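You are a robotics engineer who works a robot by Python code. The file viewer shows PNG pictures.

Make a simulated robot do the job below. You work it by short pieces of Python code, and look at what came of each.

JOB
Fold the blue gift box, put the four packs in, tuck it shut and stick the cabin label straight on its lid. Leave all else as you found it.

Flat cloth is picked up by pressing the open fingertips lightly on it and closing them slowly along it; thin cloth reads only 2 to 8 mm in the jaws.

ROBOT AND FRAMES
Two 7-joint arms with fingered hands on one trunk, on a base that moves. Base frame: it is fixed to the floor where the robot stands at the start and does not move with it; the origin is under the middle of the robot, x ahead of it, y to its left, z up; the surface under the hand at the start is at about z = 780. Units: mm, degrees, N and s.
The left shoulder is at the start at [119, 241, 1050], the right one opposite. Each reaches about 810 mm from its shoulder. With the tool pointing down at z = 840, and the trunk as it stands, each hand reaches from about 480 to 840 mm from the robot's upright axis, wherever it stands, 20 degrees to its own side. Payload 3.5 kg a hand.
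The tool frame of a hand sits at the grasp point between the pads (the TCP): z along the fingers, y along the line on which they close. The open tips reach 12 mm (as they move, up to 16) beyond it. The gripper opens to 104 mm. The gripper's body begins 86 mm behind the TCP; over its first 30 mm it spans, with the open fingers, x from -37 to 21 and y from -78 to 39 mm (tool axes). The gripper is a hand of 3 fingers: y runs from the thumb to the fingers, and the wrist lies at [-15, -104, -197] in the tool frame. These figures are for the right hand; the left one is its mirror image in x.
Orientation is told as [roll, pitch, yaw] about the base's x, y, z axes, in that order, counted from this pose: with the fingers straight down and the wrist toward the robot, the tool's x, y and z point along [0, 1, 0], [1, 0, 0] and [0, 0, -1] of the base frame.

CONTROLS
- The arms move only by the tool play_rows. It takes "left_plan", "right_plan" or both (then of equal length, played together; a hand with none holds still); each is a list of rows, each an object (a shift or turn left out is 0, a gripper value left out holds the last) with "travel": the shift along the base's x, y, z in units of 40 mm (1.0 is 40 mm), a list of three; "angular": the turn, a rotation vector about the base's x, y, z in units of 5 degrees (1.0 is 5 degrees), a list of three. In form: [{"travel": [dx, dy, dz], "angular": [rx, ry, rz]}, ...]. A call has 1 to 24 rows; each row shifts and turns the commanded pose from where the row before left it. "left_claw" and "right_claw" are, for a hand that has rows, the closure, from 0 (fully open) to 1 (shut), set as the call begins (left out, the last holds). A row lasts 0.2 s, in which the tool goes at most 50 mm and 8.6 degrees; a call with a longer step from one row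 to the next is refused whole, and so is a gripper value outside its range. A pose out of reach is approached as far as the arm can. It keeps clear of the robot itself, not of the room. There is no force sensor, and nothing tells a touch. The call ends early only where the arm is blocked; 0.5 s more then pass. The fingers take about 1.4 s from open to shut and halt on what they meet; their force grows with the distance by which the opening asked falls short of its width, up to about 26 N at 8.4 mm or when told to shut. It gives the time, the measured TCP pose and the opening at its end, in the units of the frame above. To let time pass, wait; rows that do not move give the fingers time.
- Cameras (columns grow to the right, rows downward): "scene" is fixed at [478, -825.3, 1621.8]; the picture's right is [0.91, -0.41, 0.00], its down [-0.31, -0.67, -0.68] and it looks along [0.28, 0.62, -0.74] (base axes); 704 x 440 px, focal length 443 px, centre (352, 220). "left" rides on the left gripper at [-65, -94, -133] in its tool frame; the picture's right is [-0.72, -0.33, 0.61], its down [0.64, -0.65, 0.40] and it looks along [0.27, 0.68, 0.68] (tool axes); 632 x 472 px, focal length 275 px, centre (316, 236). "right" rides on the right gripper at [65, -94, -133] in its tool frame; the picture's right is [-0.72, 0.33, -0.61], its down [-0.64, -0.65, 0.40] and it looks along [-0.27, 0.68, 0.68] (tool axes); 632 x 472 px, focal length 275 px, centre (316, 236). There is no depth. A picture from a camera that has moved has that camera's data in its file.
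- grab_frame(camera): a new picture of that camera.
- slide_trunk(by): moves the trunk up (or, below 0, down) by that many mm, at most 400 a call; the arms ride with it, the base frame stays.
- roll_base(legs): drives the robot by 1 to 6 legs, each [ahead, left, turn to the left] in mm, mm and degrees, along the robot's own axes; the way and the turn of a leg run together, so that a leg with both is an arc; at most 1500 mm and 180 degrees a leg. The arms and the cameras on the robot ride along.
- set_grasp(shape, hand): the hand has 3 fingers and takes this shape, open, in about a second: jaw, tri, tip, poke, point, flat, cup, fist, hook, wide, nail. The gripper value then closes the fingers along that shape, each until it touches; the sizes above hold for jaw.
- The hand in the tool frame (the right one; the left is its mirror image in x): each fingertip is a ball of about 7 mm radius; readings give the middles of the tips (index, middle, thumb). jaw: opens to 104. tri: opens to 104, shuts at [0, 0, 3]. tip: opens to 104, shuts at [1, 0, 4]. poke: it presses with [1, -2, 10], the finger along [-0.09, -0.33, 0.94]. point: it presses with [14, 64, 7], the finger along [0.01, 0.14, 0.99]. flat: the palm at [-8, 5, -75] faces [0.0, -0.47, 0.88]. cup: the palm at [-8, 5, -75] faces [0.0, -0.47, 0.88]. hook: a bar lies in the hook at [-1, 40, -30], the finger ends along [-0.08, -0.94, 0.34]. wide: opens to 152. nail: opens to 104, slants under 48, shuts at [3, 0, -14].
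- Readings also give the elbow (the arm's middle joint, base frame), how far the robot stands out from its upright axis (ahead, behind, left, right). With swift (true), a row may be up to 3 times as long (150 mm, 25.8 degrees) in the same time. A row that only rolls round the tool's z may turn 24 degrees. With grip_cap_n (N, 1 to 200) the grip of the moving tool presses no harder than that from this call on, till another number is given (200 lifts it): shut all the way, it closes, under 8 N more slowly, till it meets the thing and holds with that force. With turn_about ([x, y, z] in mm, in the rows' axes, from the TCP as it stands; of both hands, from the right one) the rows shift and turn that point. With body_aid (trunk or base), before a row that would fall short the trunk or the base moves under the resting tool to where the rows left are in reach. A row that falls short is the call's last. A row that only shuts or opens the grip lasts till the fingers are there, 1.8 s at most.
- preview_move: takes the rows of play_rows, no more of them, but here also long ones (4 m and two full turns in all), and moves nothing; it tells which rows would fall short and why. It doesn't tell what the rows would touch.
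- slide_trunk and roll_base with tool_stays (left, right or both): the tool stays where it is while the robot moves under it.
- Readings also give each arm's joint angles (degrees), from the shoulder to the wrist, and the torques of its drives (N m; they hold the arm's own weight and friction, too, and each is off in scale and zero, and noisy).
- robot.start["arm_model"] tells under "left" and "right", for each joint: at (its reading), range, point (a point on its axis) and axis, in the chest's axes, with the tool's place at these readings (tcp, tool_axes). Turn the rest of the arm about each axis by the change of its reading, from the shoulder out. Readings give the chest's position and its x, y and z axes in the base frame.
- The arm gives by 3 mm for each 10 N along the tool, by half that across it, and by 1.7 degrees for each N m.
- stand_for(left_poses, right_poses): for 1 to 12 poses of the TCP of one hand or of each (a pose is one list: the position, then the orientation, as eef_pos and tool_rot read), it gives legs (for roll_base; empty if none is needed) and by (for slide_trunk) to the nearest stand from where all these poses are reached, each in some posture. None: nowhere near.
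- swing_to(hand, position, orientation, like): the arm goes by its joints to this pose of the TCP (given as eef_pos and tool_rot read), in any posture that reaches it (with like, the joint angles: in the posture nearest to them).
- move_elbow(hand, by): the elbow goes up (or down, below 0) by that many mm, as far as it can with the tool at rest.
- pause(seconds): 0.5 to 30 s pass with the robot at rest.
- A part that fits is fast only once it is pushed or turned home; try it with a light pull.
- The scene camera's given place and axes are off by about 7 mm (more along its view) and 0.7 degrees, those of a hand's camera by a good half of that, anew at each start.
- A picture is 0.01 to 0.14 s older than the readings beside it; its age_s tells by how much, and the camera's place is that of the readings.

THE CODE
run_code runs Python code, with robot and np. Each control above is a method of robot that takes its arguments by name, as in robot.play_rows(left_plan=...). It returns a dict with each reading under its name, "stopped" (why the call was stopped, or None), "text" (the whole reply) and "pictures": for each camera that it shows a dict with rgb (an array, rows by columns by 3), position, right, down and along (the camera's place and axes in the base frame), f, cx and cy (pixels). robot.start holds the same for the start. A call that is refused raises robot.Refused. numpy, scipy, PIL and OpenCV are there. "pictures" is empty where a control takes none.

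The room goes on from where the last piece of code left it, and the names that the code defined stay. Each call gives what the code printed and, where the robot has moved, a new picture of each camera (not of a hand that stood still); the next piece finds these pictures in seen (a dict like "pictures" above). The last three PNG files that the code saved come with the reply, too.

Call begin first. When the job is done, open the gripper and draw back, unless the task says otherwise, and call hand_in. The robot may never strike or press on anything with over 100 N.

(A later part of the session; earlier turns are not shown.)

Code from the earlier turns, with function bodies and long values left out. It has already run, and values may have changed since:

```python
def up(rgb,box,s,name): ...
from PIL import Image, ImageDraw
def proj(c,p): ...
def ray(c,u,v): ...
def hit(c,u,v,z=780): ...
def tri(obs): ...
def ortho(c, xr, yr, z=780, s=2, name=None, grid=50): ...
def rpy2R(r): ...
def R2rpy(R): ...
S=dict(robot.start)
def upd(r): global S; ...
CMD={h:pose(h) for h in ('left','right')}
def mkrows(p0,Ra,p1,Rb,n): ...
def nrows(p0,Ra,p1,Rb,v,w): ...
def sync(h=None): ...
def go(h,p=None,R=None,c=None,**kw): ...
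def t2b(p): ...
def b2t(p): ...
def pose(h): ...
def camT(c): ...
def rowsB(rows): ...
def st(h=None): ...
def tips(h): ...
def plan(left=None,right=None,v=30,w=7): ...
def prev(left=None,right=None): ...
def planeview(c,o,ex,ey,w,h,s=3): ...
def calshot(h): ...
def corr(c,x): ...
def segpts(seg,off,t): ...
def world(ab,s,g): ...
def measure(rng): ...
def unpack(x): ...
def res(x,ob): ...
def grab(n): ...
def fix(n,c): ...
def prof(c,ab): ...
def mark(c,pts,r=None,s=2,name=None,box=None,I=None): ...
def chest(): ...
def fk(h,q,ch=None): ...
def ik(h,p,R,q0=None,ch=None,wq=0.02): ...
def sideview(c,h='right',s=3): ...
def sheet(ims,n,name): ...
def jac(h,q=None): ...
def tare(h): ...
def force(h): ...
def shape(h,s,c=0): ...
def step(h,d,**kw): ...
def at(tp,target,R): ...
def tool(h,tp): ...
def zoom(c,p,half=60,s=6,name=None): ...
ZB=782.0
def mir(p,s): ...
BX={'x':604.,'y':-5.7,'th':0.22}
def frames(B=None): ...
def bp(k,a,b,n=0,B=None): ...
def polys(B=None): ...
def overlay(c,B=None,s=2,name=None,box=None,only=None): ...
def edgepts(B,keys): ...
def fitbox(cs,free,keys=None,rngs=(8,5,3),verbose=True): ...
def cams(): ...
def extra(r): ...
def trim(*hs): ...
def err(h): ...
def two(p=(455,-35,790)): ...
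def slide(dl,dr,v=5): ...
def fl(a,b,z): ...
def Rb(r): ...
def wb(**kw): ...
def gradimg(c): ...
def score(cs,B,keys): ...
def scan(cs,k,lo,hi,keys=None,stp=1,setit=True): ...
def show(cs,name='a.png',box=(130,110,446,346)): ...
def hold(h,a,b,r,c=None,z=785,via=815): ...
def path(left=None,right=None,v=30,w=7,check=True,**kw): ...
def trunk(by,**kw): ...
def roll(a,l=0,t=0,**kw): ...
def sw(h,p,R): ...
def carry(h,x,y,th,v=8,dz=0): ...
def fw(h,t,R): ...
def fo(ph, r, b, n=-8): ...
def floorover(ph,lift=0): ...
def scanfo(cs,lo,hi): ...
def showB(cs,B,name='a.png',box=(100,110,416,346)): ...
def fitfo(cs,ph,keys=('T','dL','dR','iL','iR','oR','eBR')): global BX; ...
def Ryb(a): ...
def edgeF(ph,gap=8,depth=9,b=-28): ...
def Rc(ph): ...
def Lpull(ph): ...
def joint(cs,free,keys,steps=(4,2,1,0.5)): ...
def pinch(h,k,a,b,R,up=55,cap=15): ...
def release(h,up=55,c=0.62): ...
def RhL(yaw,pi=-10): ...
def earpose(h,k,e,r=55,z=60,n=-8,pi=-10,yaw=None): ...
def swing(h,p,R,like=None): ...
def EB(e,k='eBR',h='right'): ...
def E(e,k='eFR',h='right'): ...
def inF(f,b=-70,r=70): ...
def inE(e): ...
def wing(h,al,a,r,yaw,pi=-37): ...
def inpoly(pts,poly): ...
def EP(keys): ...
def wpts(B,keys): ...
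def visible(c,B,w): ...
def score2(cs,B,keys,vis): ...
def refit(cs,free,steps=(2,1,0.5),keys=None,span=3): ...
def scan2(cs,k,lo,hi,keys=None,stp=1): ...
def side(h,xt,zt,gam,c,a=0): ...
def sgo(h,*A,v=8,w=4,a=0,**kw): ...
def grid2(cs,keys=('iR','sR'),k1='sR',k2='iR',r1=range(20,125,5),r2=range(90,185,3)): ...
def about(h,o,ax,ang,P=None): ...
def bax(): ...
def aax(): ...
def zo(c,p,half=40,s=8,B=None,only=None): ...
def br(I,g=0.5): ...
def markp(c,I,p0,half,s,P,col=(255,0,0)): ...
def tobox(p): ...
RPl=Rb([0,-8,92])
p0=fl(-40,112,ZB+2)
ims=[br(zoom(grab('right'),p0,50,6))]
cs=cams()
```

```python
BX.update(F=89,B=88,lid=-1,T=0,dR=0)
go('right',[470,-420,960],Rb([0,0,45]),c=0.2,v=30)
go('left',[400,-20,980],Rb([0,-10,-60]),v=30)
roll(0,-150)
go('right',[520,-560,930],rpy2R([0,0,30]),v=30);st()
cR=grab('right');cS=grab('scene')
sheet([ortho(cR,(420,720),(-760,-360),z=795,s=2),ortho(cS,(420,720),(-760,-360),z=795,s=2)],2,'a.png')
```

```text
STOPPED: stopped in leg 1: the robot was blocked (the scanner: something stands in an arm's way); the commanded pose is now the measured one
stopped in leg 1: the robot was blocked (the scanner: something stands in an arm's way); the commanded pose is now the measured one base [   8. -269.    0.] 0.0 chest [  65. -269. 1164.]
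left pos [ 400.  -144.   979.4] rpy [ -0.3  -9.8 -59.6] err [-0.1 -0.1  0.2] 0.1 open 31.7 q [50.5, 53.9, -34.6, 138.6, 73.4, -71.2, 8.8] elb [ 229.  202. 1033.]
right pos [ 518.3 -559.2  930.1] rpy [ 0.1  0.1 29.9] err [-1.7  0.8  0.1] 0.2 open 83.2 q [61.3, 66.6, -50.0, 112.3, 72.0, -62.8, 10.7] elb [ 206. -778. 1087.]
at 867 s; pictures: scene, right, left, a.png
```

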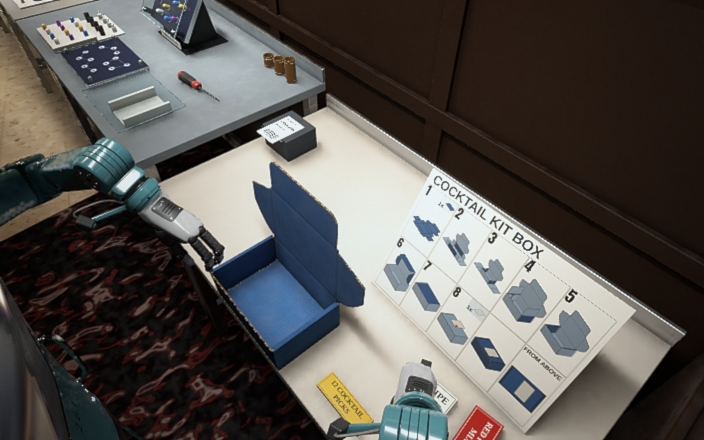

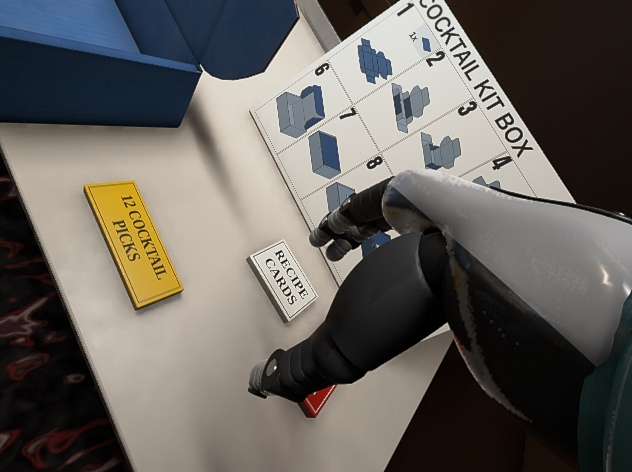

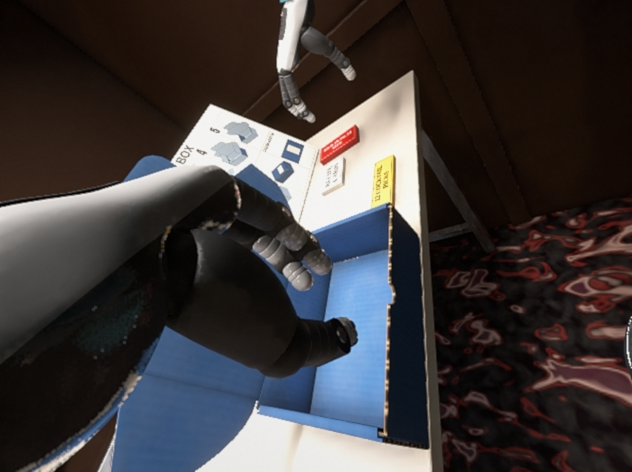

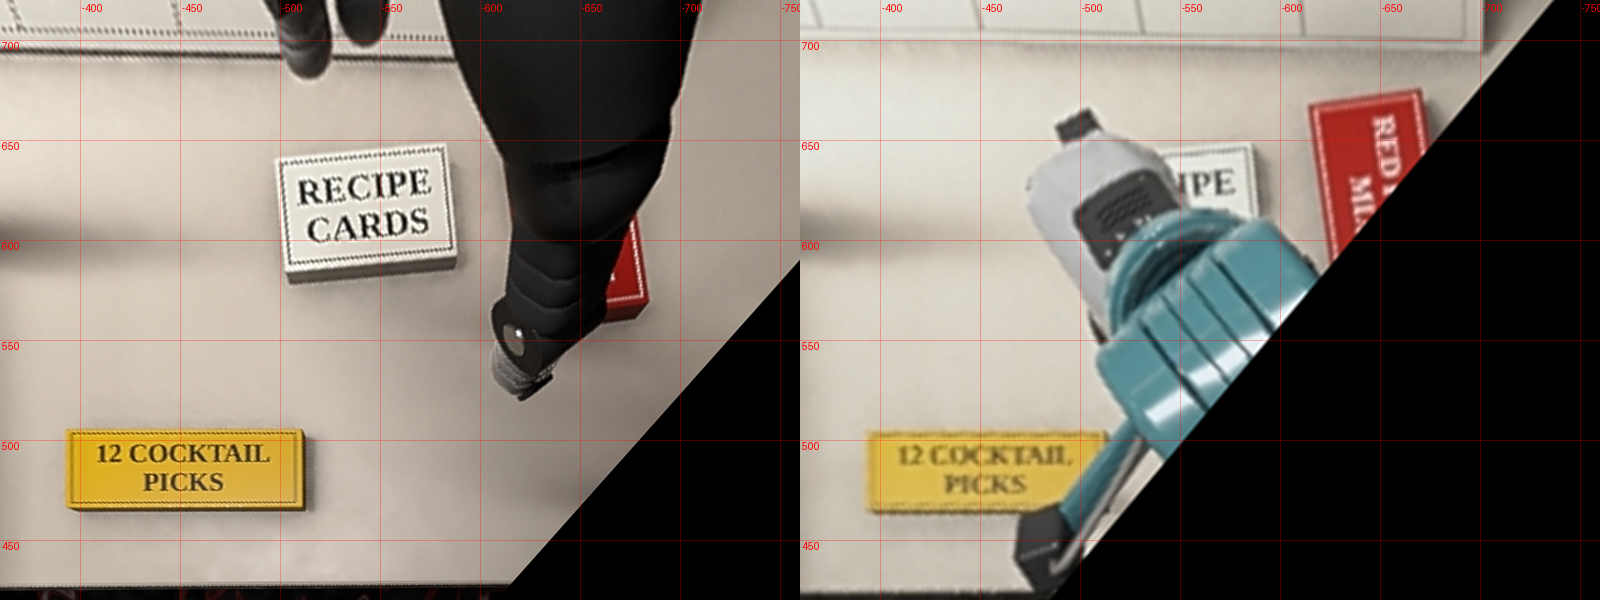

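```python
cL=grab('left')
br(Image.fromarray(cL['rgb']).resize((1264,944),Image.LANCZOS),0.5).save('a.png')
print(hit(cL,413,71,780).round(),hit(cL,307,138,780).round())
for px in [(440,232),(500,220),(560,208),(630,195),(494,251)]: print(px,hit(cL,*px,0).round())
print(fk('right',S['right_joint angles'])[2].round())
```

```text
[ 428. -792.  780.] [ 782. -816.  780.]
(440, 232) [ 669. -905.    0.]
(500, 220) [ 428. -885.    0.]
(560, 208) [ 241. -870.    0.]
(630, 195) [  70. -852.    0.]
(494, 251) [ 471. -747.    0.]
[[  84. -443. 1160.]
 [  84. -510. 1160.]
 [ 112. -593. 1138.]
 [ 205. -778. 1089.]
 [ 292. -743. 1097.]
 [ 436. -624. 1127.]
 [ 464. -608. 1083.]]
at 867 s; pictures: a.png
```

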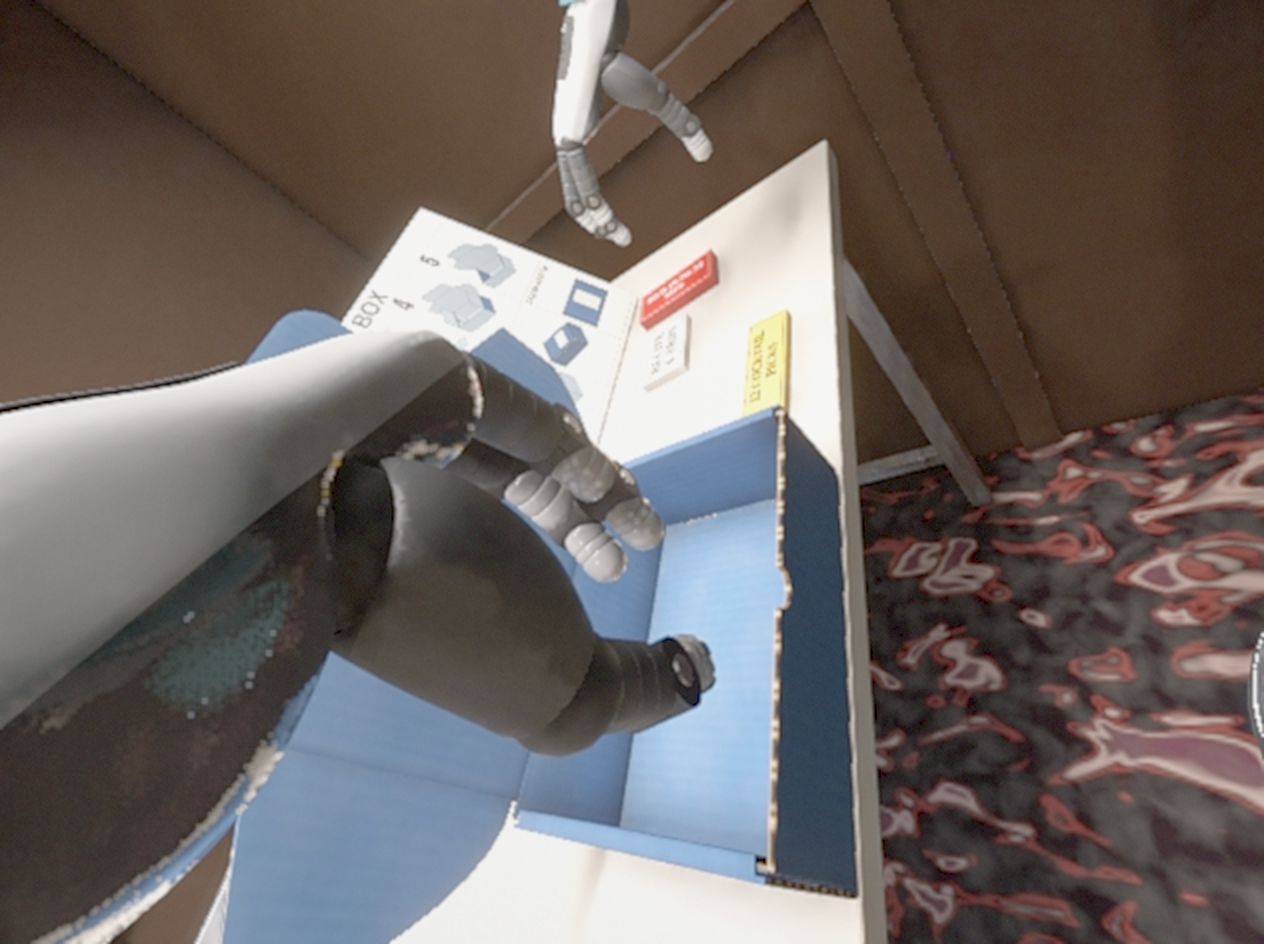

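```python
roll(0,40)
print({k:v for k,v in S.items() if 'stand' in k or 'trunk' in k})
print(list(S.keys()))
go('right',[520,-640,930],rpy2R([0,0,30]),v=30,c=0.3);st('right')
cR=grab('right');cL=grab('left');cS=grab('scene')
sheet([ortho(cR,(520,720),(-760,-460),z=800,s=3),ortho(cS,(520,720),(-760,-460),z=800,s=3)],2,'a.png')
```

```text
base [   8. -229.    0.] -0.2 chest [  66. -229. 1164.]
{'trunk travel left (down, up)': [-258.0, 496.0], 'stands out': [586.0, 240.0, 548.0, 582.0]}
['stopped', 'text', 'time_s', 'left_eef_pos', 'left_tool_rot', 'left_opening', 'left_shape', 'left_fingertips', 'left_joint angles', 'left_joint torques', 'left_elbow', 'right_eef_pos', 'right_tool_rot', 'right_opening', 'right_shape', 'right_fingertips', 'right_joint angles', 'right_joint torques', 'right_elbow', 'trunk travel left (down, up)', 'robot x, y, heading', 'stands out', 'chest position', 'chest axes', 'pictures', 'arm_model', "right joints allow a turn about the tool's z of", "left joints allow a turn about the tool's z of", 'left hand out of reach, approached as far as the arm can', 'right hand out of reach, approached as far as the arm can', 'stopped in leg 1']
right pos [ 520.1 -640.5  928.9] rpy [ 0.1  0.  30. ] err [ 0.1 -0.5 -1.1] 0.1 open 74.4 q [56.4, 76.7, -45.6, 97.3, 91.0, -57.4, -15.9] elb [ 162. -756. 1113.]
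at 870 s; pictures: scene, right, left, a.png
```

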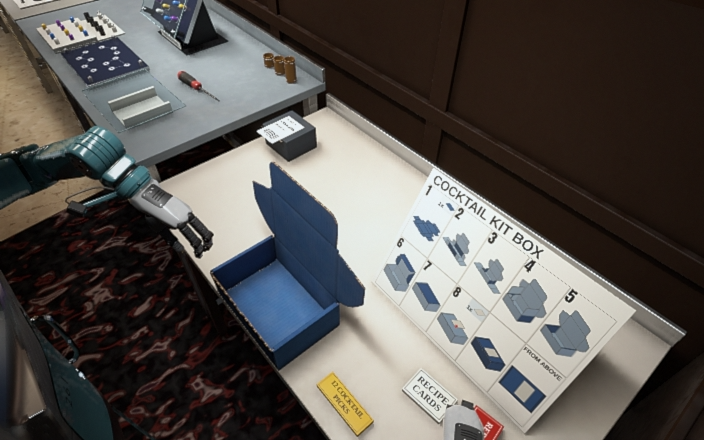

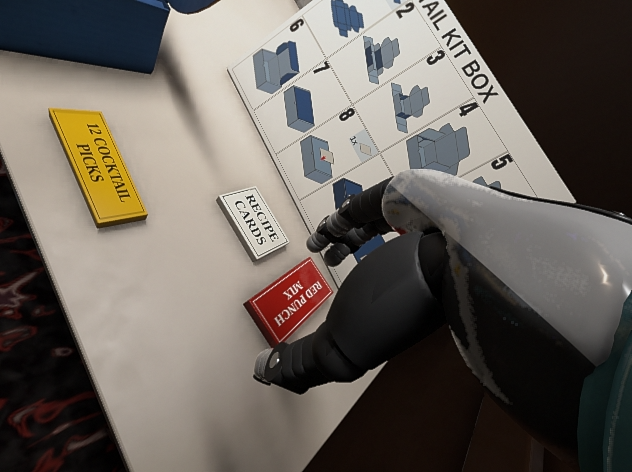

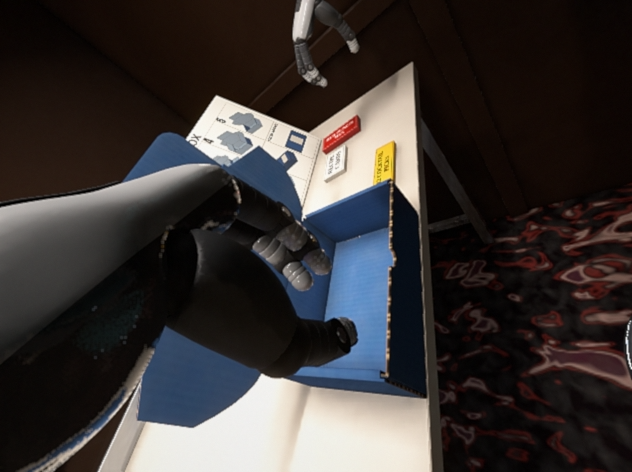

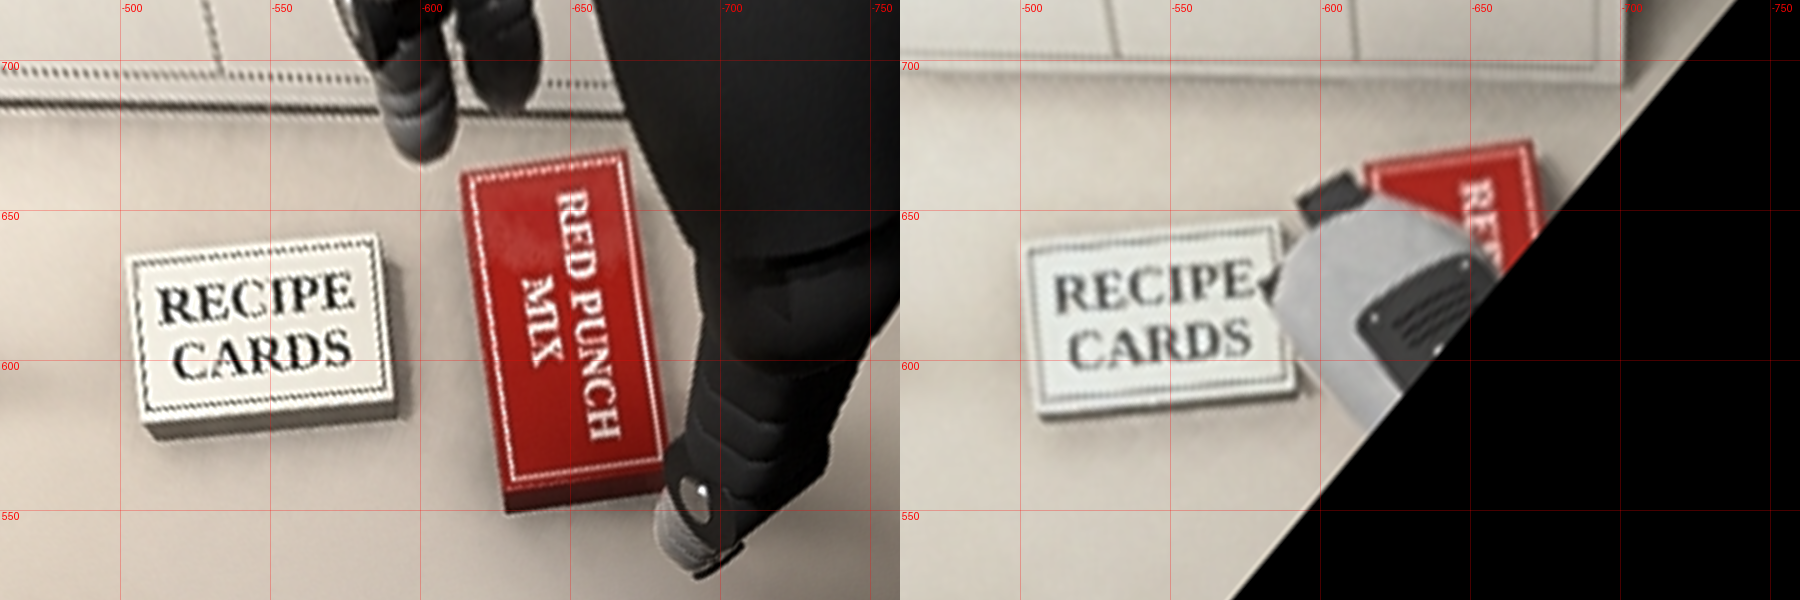

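```python
go('left',[430,60,960],Rb([0,-10,-60]),v=30)
def pick(p,yaw,t=8,c=0.32,z=792.5,cap=8,h='right',via=850):
    R=rpy2R([-t if h=='right' else t,0,yaw]);P=np.array([p[0],p[1],z])+R@[0,1.5,0]
    go(h,[P[0],P[1],via],R,c=c,v=30);go(h,P+[0,0,20],v=15);return P,R
P,R=pick((616,-544),4.7)
cR=grab('right');print(tips('right').round(1),err('right'))
I=ortho(cR,(540,700),(-640,-450),z=793.5,s=4,grid=20);I.save('a.png')
```

```text
[[ 659.5 -533.   806.6]
 [ 660.5 -550.3  808.3]
 [ 574.8 -547.2  807.1]] [ 0.3  0.8 -1.3]
at 875 s; pictures: scene, right, left, a.png
```

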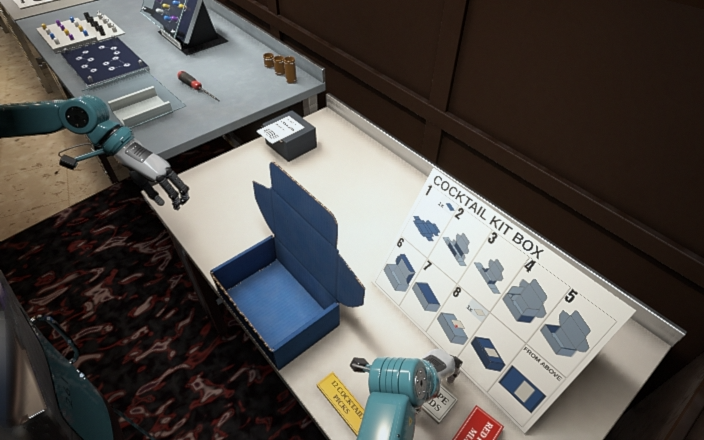

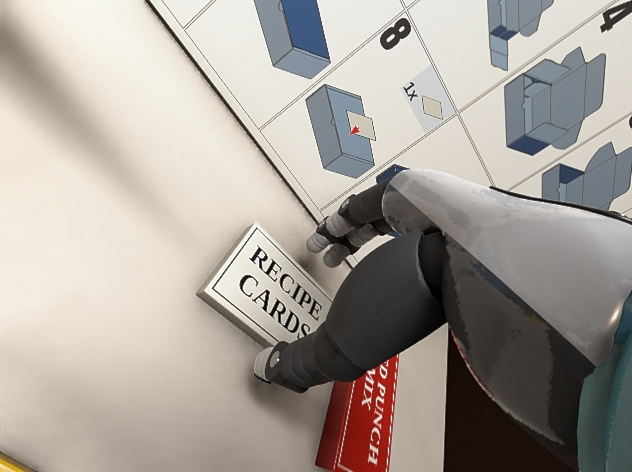

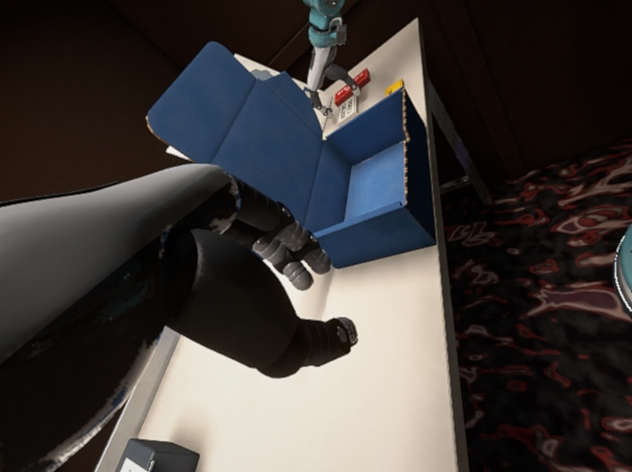

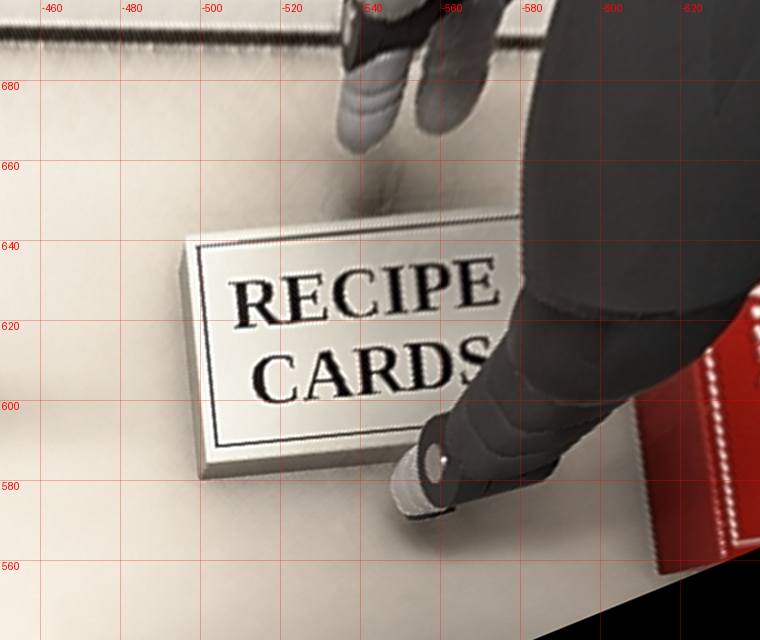

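```python
go('right',P+[0,0,0.5],v=6);print(err('right'))
go('right',c=1,grip_cap_n=9);go('right');print(S['right_opening'],S['right_fingertips'],err('right'))
step('right',[0,0,40],v=10)
go('right',[520,-500,915],rpy2R([-8,0,30]),v=20);print(S['right_opening'],S['right_fingertips'])
cs=cams();refit(cs,['x','y','th'],steps=(1,0.5))
```

```text
[ 1.7 -0.4 -0.4]
52.5 [[5.9, 32.7, 4.2], [-11.1, 33.4, 3.0], [-0.2, -35.5, 2.7]] [ 1.8 -0.2  0. ]
52.4 [[6.1, 31.4, 4.2], [-11.1, 33.4, 3.0], [1.8, -36.6, 2.8]]
{'x': 504.0, 'y': -200.5, 'th': 0.4}
at 881 s; pictures: scene, right
```

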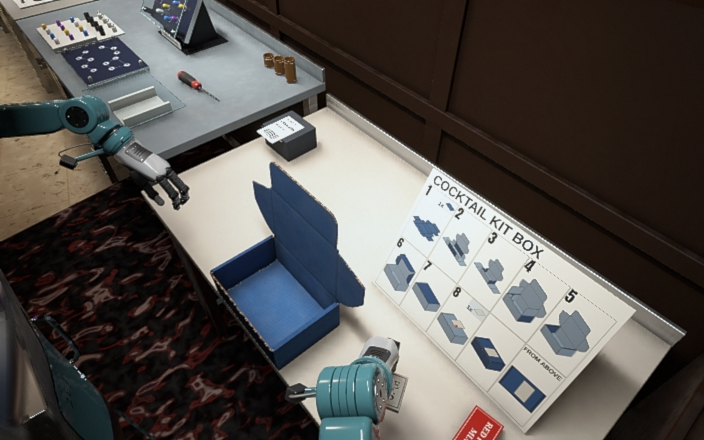

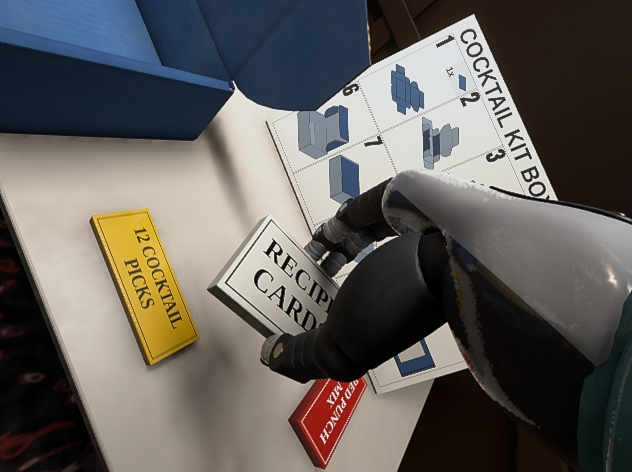

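```python
def put(a,b,z,t=8,c=0.38,h='right',yaw=90,via=True):
    R=Rb([-t if h=='right' else t,0,yaw]);off=R@[0,1.5,0]
    if via: go(h,fl(-10,-190,918),Rb([-t,0,75]),v=25)
    go(h,fl(a,b,918)+off,R,v=25);go(h,fl(a,b,z+14)+off,v=15);print('above',err(h));go(h,fl(a,b,z)+off,v=4);print('down',err(h))
    go(h,c=c);go(h);print(S[h+'_opening'],err(h));step(h,[0,0,25],v=8);step(h,[0,0,918-CMD[h][0][2]],v=20)
put(8,42,797)
cs=cams();refit(cs,['x','y','th'],steps=(1,0.5))
```

```text
above [ 1.4  0.5 -2. ]
down [ 0.2  0.7 -1.9]
64.9 [ 0.4  0.6 -1.7]
{'x': 504.5, 'y': -200.0, 'th': -0.0}
at 893 s; pictures: scene, right
```

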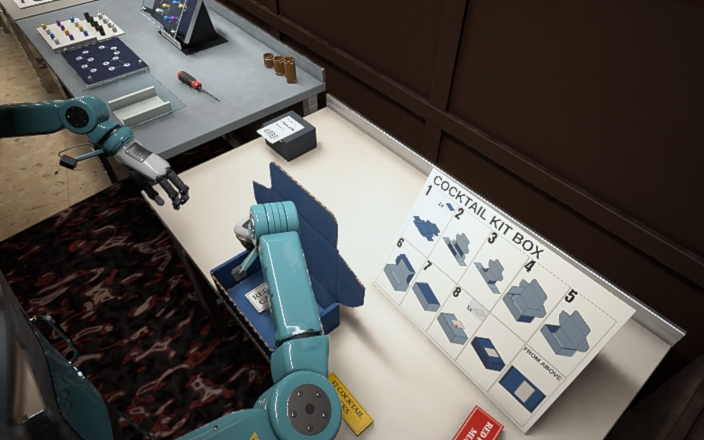

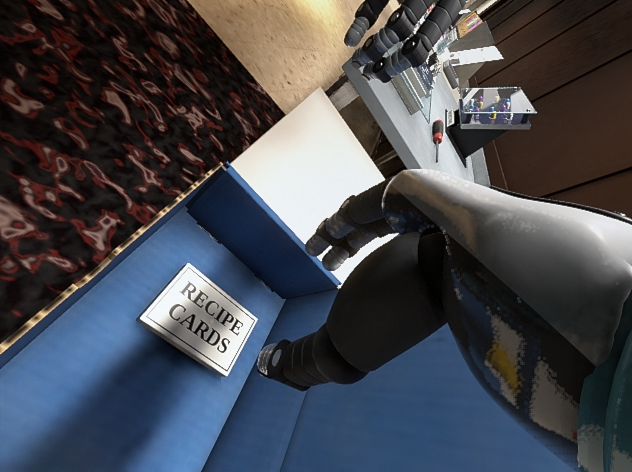

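```python
go('right',[470,-400,918],Rb([-8,0,85]),v=25)
go('left',[380,70,960],v=25)
roll(70,0)
R=rpy2R([-14,0,97.5]);print(sw('right',[616.5,-648.5,793],R),ik('right',np.array([616.5,-648.5,793]),R))
go('right',[560,-560,900],R,v=25);st('right')
P,R=pick((616.5,-648.5),97.5,t=14,z=794.5)
cR=grab('right');print(tips('right').round(1),err('right'));st('right')
I=ortho(cR,(540,700),(-740,-550),z=797,s=4,grid=20);I.save('a.png')
```

```text
base [  74. -230.    0.] -0.1 chest [ 134. -231. 1164.]
(556, array([ 597., -756.,  988.])) (array([  60.65072892,   48.63185481,  -47.06606339,   46.40473214,
        103.82338662,  -83.07097136, -117.60423343]), np.float64(0.04841872877220765))
right pos [ 561.6 -562.7  898. ] rpy [-14.2   0.   97.4] err [ 1.6 -2.7 -2. ] 0.2 open 65.0 q [57.3, 66.8, -47.4, 93.0, 109.3, -74.3, -86.3] elb [ 267. -738. 1082.]
[[ 605.9 -604.8  809.4]
 [ 622.6 -602.9  813.9]
 [ 622.6 -689.3  812.4]] [-0.4  0.9  0.3]
right pos [ 615.9 -646.2  814.8] rpy [-14.2   0.1  97.4] err [-0.4  0.9  0.3] 0.2 open 71.2 q [62.3, 52.0, -50.0, 51.3, 106.9, -82.7, -114.4] elb [ 327. -695. 1053.]
at 902 s; pictures: scene, right, left, a.png
```

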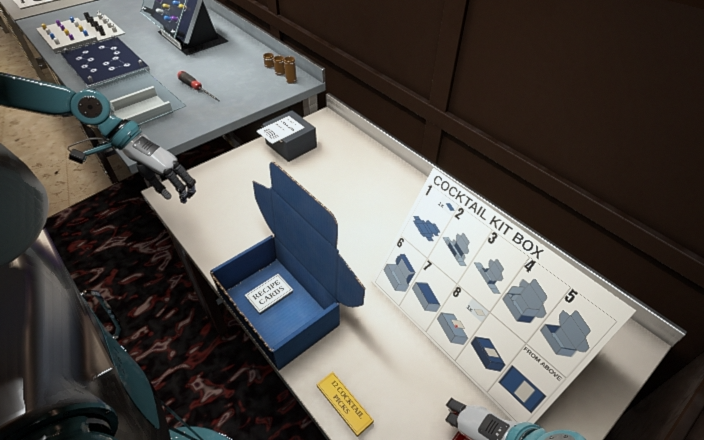

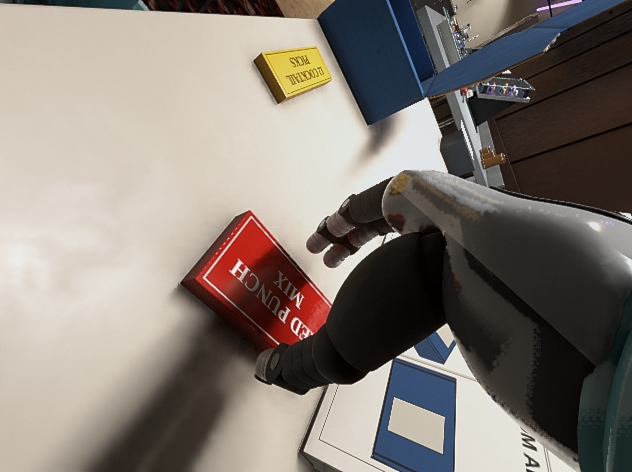

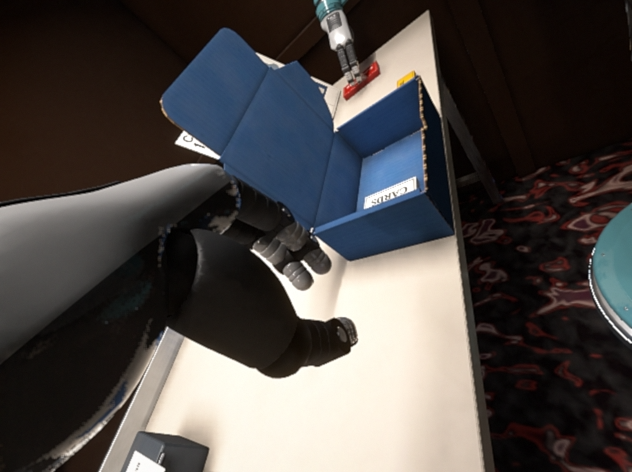

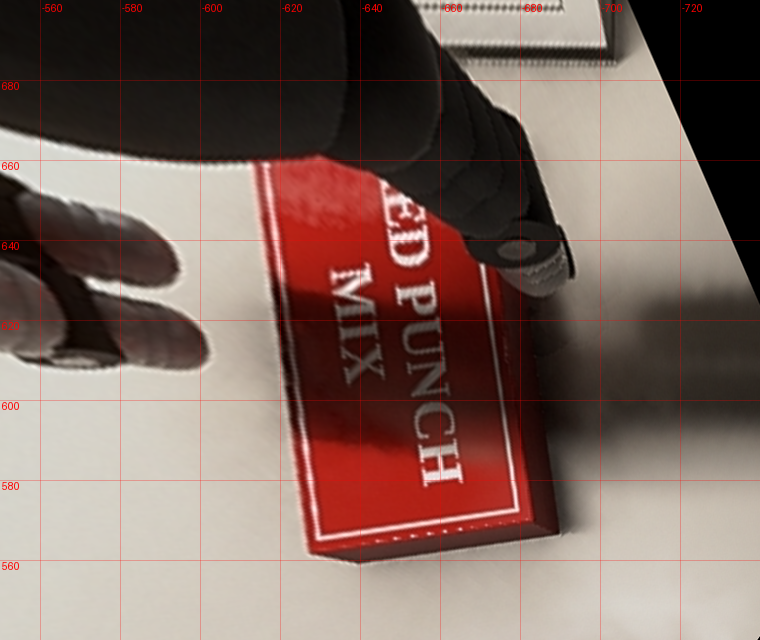

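```python
go('right',P+[0,-1,0],v=6);print(err('right'))
go('right',c=1,grip_cap_n=10);go('right');print(S['right_opening'],S['right_fingertips'],err('right'))
step('right',[0,0,30],v=8)
go('right',[550,-560,900],v=20);print(S['right_opening'],S['right_fingertips'])
go('right',fl(-10,-190,920),Rb([-14,0,90]),v=25)
go('right',fl(8,-40,920),v=25)
cs=cams();st('right')
```

```text
[0.7 0.6 0.7]
52.6 [[5.9, 31.8, 3.7], [-11.6, 32.9, 4.4], [0.7, -36.2, 2.3]] [0.7 0.5 0.7]
52.4 [[5.9, 31.8, 3.7], [-11.6, 32.9, 4.4], [0.7, -36.2, 2.3]]
right pos [ 512.4 -240.8  920.5] rpy [-14.2   0.   89.9] err [-0.1 -0.8  0.5] 0.2 open 52.4 q [67.5, 29.9, -63.1, 117.5, 65.7, -70.9, -17.6] elb [ 392. -598. 1028.]
at 912 s; pictures: scene, right
```

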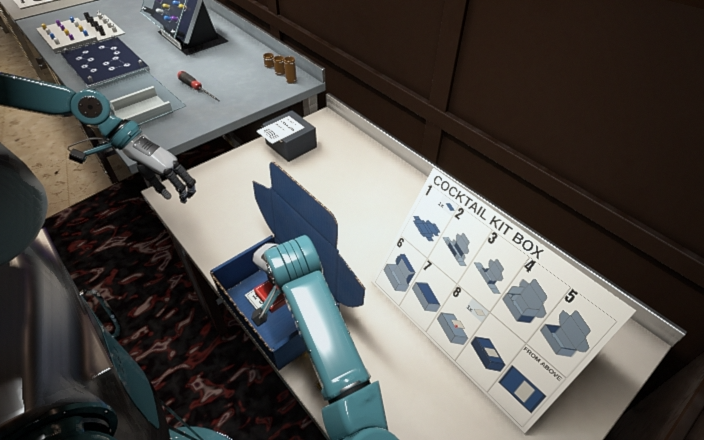

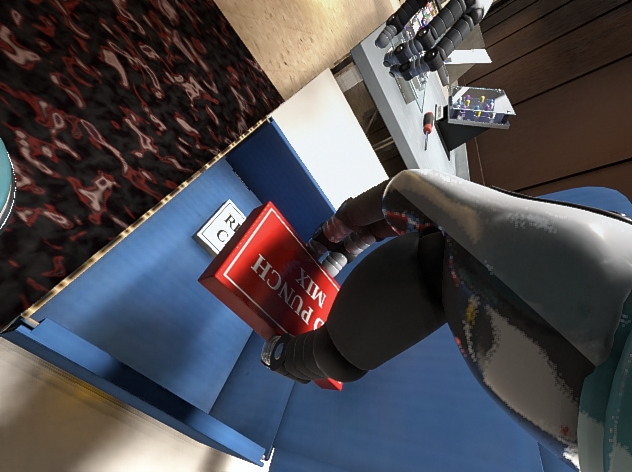

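```python
put(8,-41,799,t=14,via=False)
cR=grab('right');ortho(cR,(410,600),(-330,-70),z=799,s=3,grid=20).save('b.png')
go('right',[490,-400,918],Rb([-8,0,45]),v=25)
P,R=pick((486,-453),0,c=0.45)
cR=grab('right');print(tips('right').round(1),err('right'));st('right')
I=ortho(cR,(430,560),(-540,-370),z=793.5,s=4,grid=20);I.save('a.png')
```

```text
above [ 0.9 -1.7 -0.1]
down [-0.2 -1.3 -1.6]
63.2 [-0.2 -1.4 -1.3]
[[ 523.5 -450.3  805.3]
 [ 522.7 -466.4  808.6]
 [ 451.9 -454.9  807. ]] [ 0.7 -2.2 -2. ]
right pos [ 488.2 -455.2  810.5] rpy [-8.1 -0.1 -0.1] err [ 0.7 -2.2 -2. ] 0.2 open 56.2 q [39.2, 52.9, -60.1, 134.9, 14.0, -89.8, 65.0] elb [ 265. -696.  992.]
at 925 s; pictures: scene, right, b.png, a.png
```

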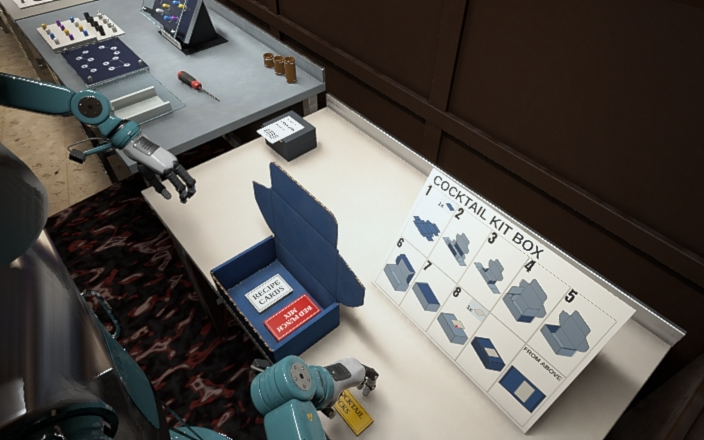

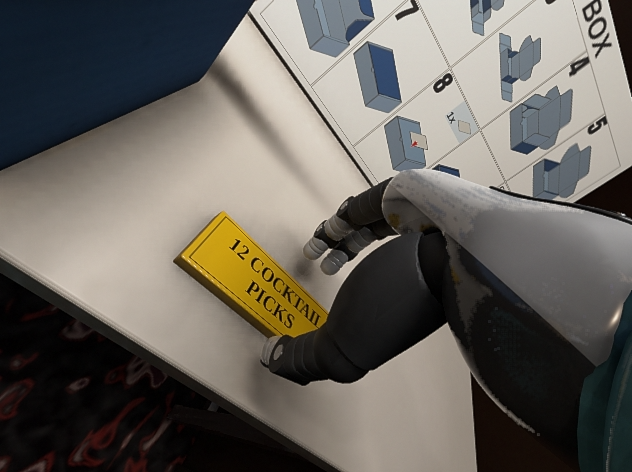

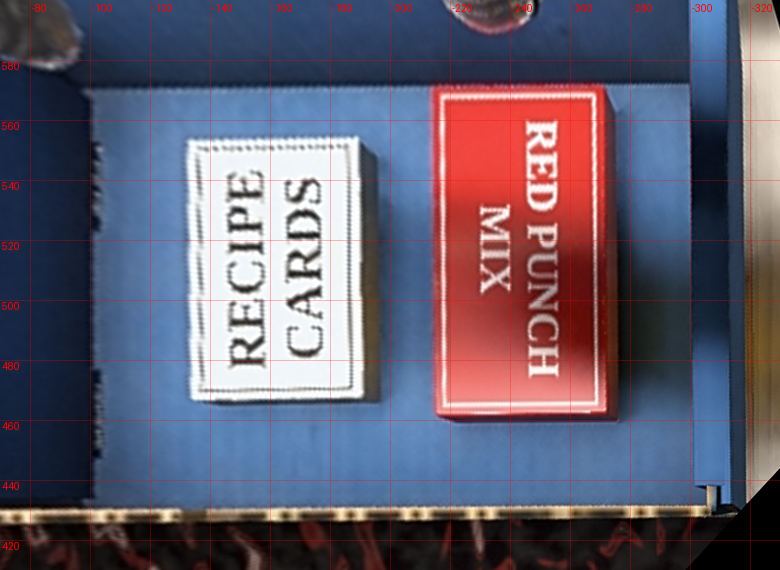

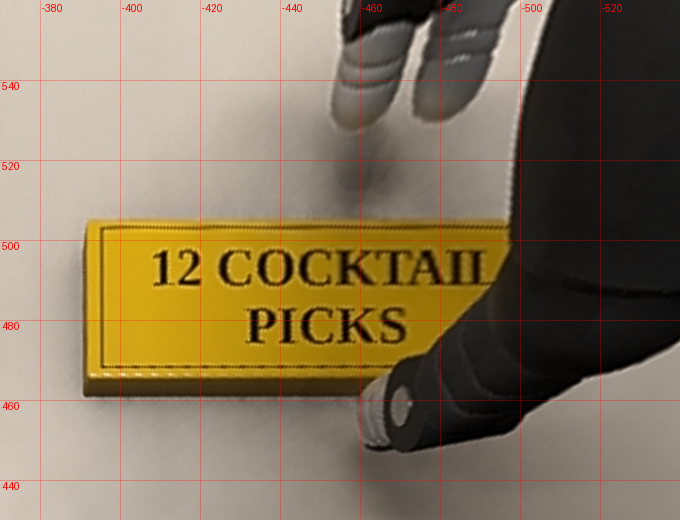

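```python
go('right',P+[-1.5,2,1.5],v=6);print(err('right'))
go('right',c=1,grip_cap_n=9);go('right');print(S['right_opening'],S['right_fingertips'],err('right'))
step('right',[0,0,30],v=8)
go('right',[480,-430,920],v=20);print(S['right_opening'],S['right_fingertips'])
go('right',fl(-15,-215,920),Rb([-8,0,90]),v=25)
go('right',fl(7,-41,920),v=25)
cs=cams();st('right')
print(pose('right')[0])
ortho(cs[2],(410,600),(-330,-150),z=pose('right')[0][2]-0.5,s=3,grid=20).save('a.png')
```

```text
[-0.2 -1.9  0.8]
35.3 [[6.5, 23.0, 3.8], [-11.6, 24.5, 4.5], [-0.2, -26.8, 2.9]] [-0.1 -1.8  1. ]
PREVIEW: ['right hand would fall short: row 1 (row 1: joint 4 at its end (1 is at the shoulder); short by 10.0 mm and 0.0 degrees; the last pose is in reach with the trunk moved by 50.0 mm; with body_aid the robot looks for a place from which the rows are in reach)', 'right fingertips at the last pose, as now bent (base frame): [[607.0, -506.0, 915.0], [612.0, -522.0, 917.0], [560.0, -525.0, 917.0]]']
Traceback (most recent call last):
  File "code145", line 4, in <module>
    go('right',[480,-430,920],v=20);print(S['right_opening'],S['right_fingertips'])
    ~~^^^^^^^^^^^^^^^^^^^^^^^^^^^^^
  File "code4", line 48, in go
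    return path(**{h:[(p,R)],h[0]+'c':c},**kw)
  File "code43", line 10, in path
    print('PREVIEW:',t.split('\n')[0:2]); raise RuntimeError('not moved')
                                          ^^^^^^^^^^^^^^^^^^^^^^^^^^^^^^^
RuntimeError: not moved
at 929 s; pictures: scene, right
```

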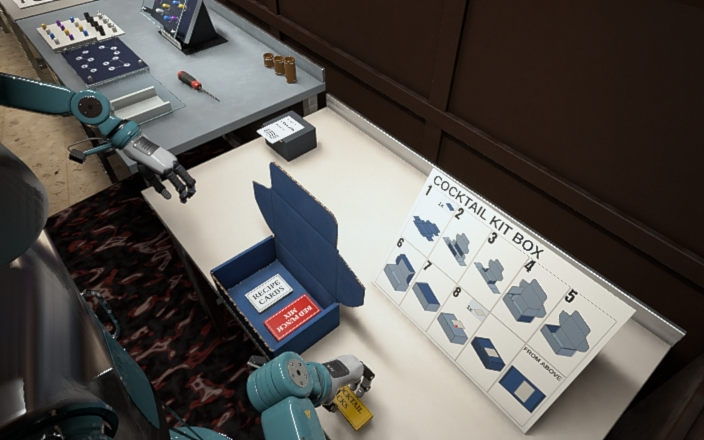

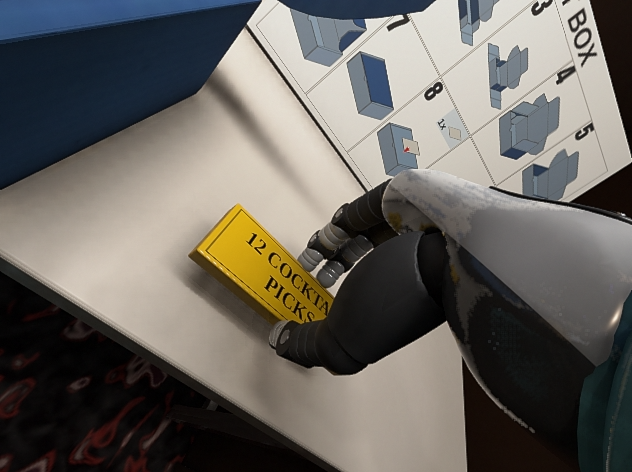

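```python
go('right',[510,-460,880],Rb([-8,0,45]),v=20)
go('right',fl(-15,-230,920),Rb([-8,0,90]),v=25)
go('right',fl(7,-41,920),v=25)
cs=cams();st('right')
ortho(cs[2],(410,600),(-330,-150),z=pose('right')[0][2]-0.5,s=3,grid=20).save('a.png')
```

```text
right pos [ 510.  -242.   919.6] rpy [-8.1  0.1 89.8] err [-1.5 -1.  -0.4] 0.2 open 34.8 q [71.8, 30.1, -65.9, 113.4, 73.7, -69.7, -17.4] elb [ 401. -599. 1043.]
at 935 s; pictures: scene, right, a.png
```

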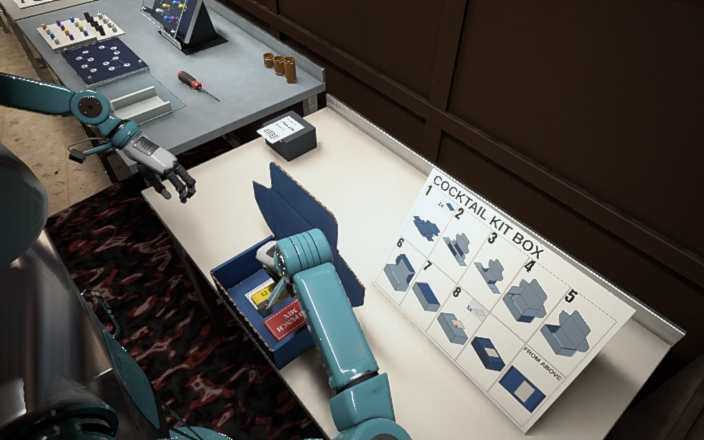

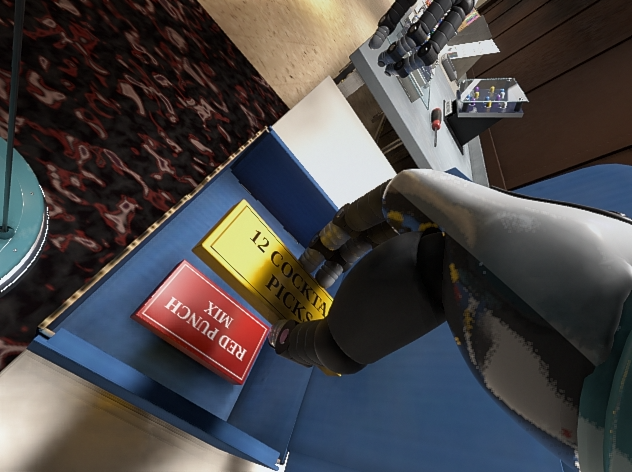

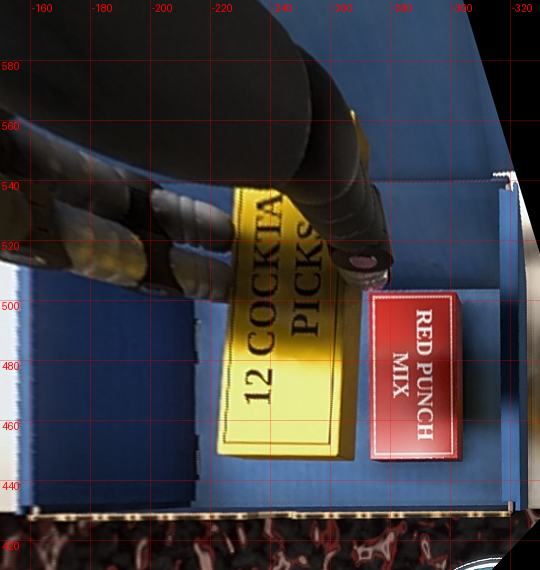

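```python
put(11,-40,816,t=8,via=False,c=0.52,yaw=93)
cR=grab('right');ortho(cR,(410,600),(-330,-70),z=812,s=3,grid=20).save('b.png')
cs=cams();refit(cs,['x','y','th'],steps=(1,0.5))
cS=cs[0];ortho(cS,(650,1100),(-600,400),z=780,s=1.5,grid=50).save('a.png')
```

```text
above [-1.6 -0.5 -0.6]
down [-0.6 -1.9  0.8]
48.2 [-0.5 -1.9  1. ]
{'x': 504.5, 'y': -200.0, 'th': 0.8}
at 942 s; pictures: scene, right, b.png, a.png
```

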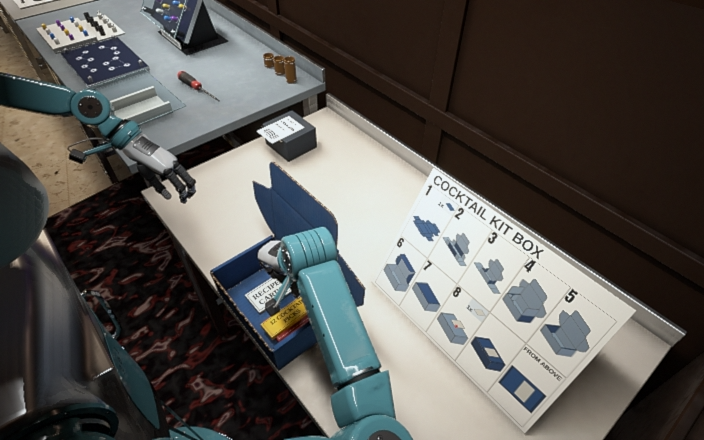

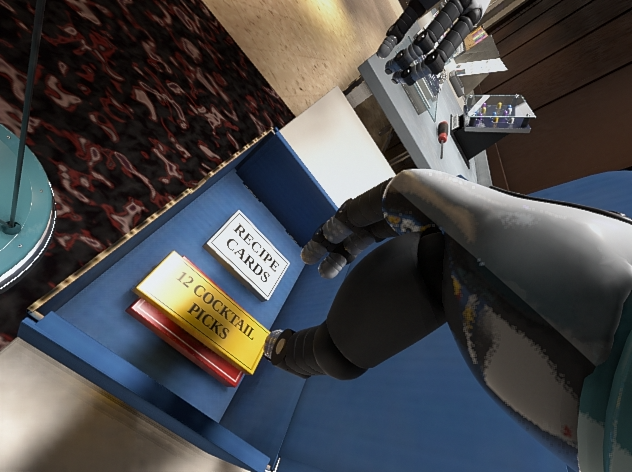

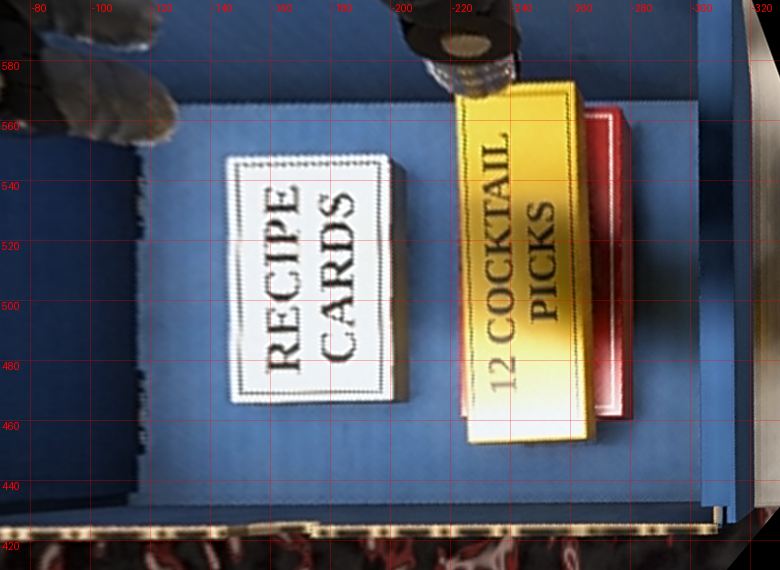

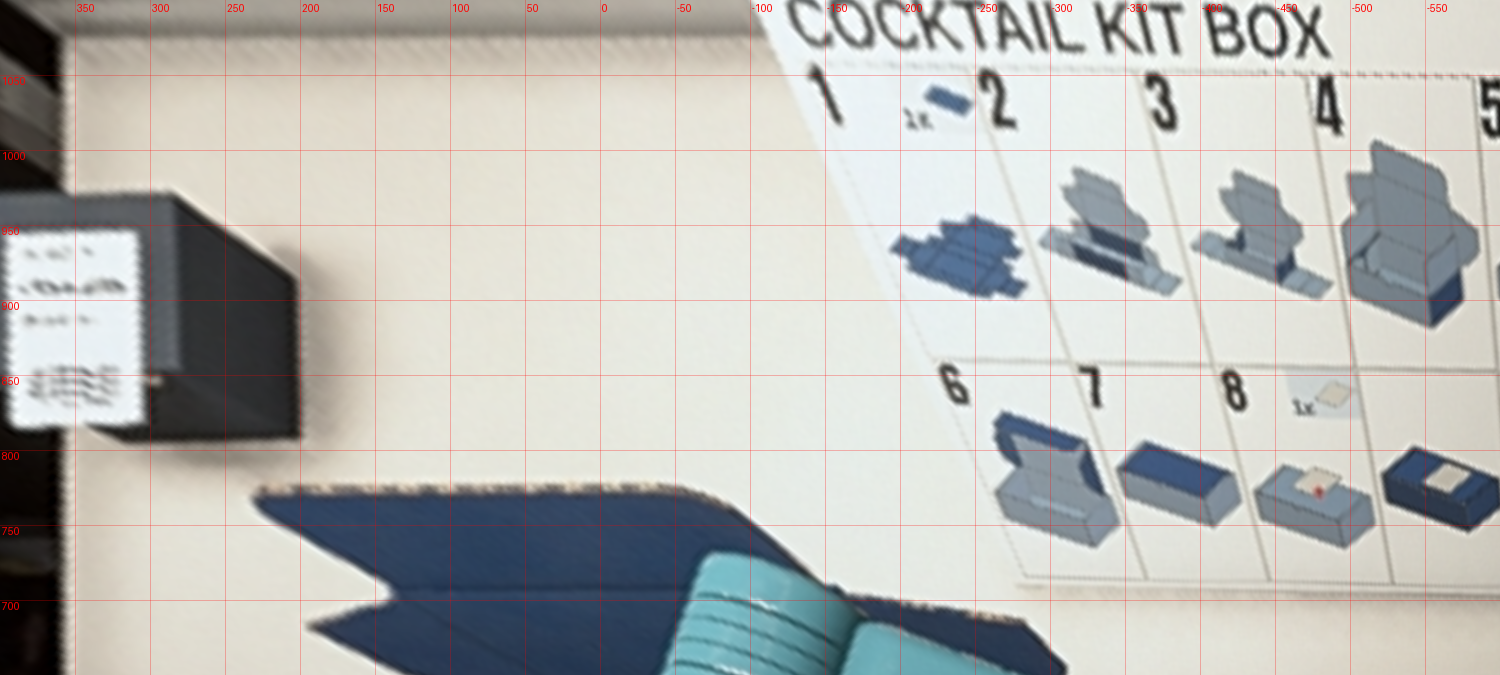

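```python
go('right',[470,-380,935],Rb([-8,0,75]),v=25,c=0.5)
go('right',[430,-560,950],rpy2R([0,0,45]),v=25)
go('left',[330,190,960],rpy2R([0,0,-20]),v=25,c=0.3);st()
roll(0,260);st()
```

```text
left pos [330.7 190.3 957.8] rpy [ -0.1   0.1 -19.9] err [ 0.7  0.3 -2.2] 0.2 open 71.5 q [50.2, 141.0, -74.7, 142.1, 135.9, -17.7, -48.2] elb [  21.  222. 1332.]
right pos [ 431.2 -561.8  946.6] rpy [-0.1 -0.1 45. ] err [ 1.2 -1.8 -3.4] 0.1 open 50.8 q [54.4, 105.3, -55.5, 134.7, 102.6, -39.8, -18.8] elb [ 122. -766. 1210.]
 base [77. 32.  0.] 0.0 chest [ 136.   34. 1164.]
left pos [331.9 453.1 957. ] rpy [ -0.2   0.1 -19.9] err [0. 0. 0.] 0.0 open 71.5 q [50.2, 140.9, -74.6, 142.1, 135.9, -17.8, -48.3] elb [  20.  484. 1330.]
right pos [ 433.2 -297.2  948.4] rpy [-0.3  0.1 44.8] err [0. 0. 0.] 0.0 open 50.8 q [54.3, 105.3, -55.5, 134.8, 102.4, -39.8, -18.7] elb [ 128. -506. 1214.]
at 950 s; pictures: scene, right, left
```

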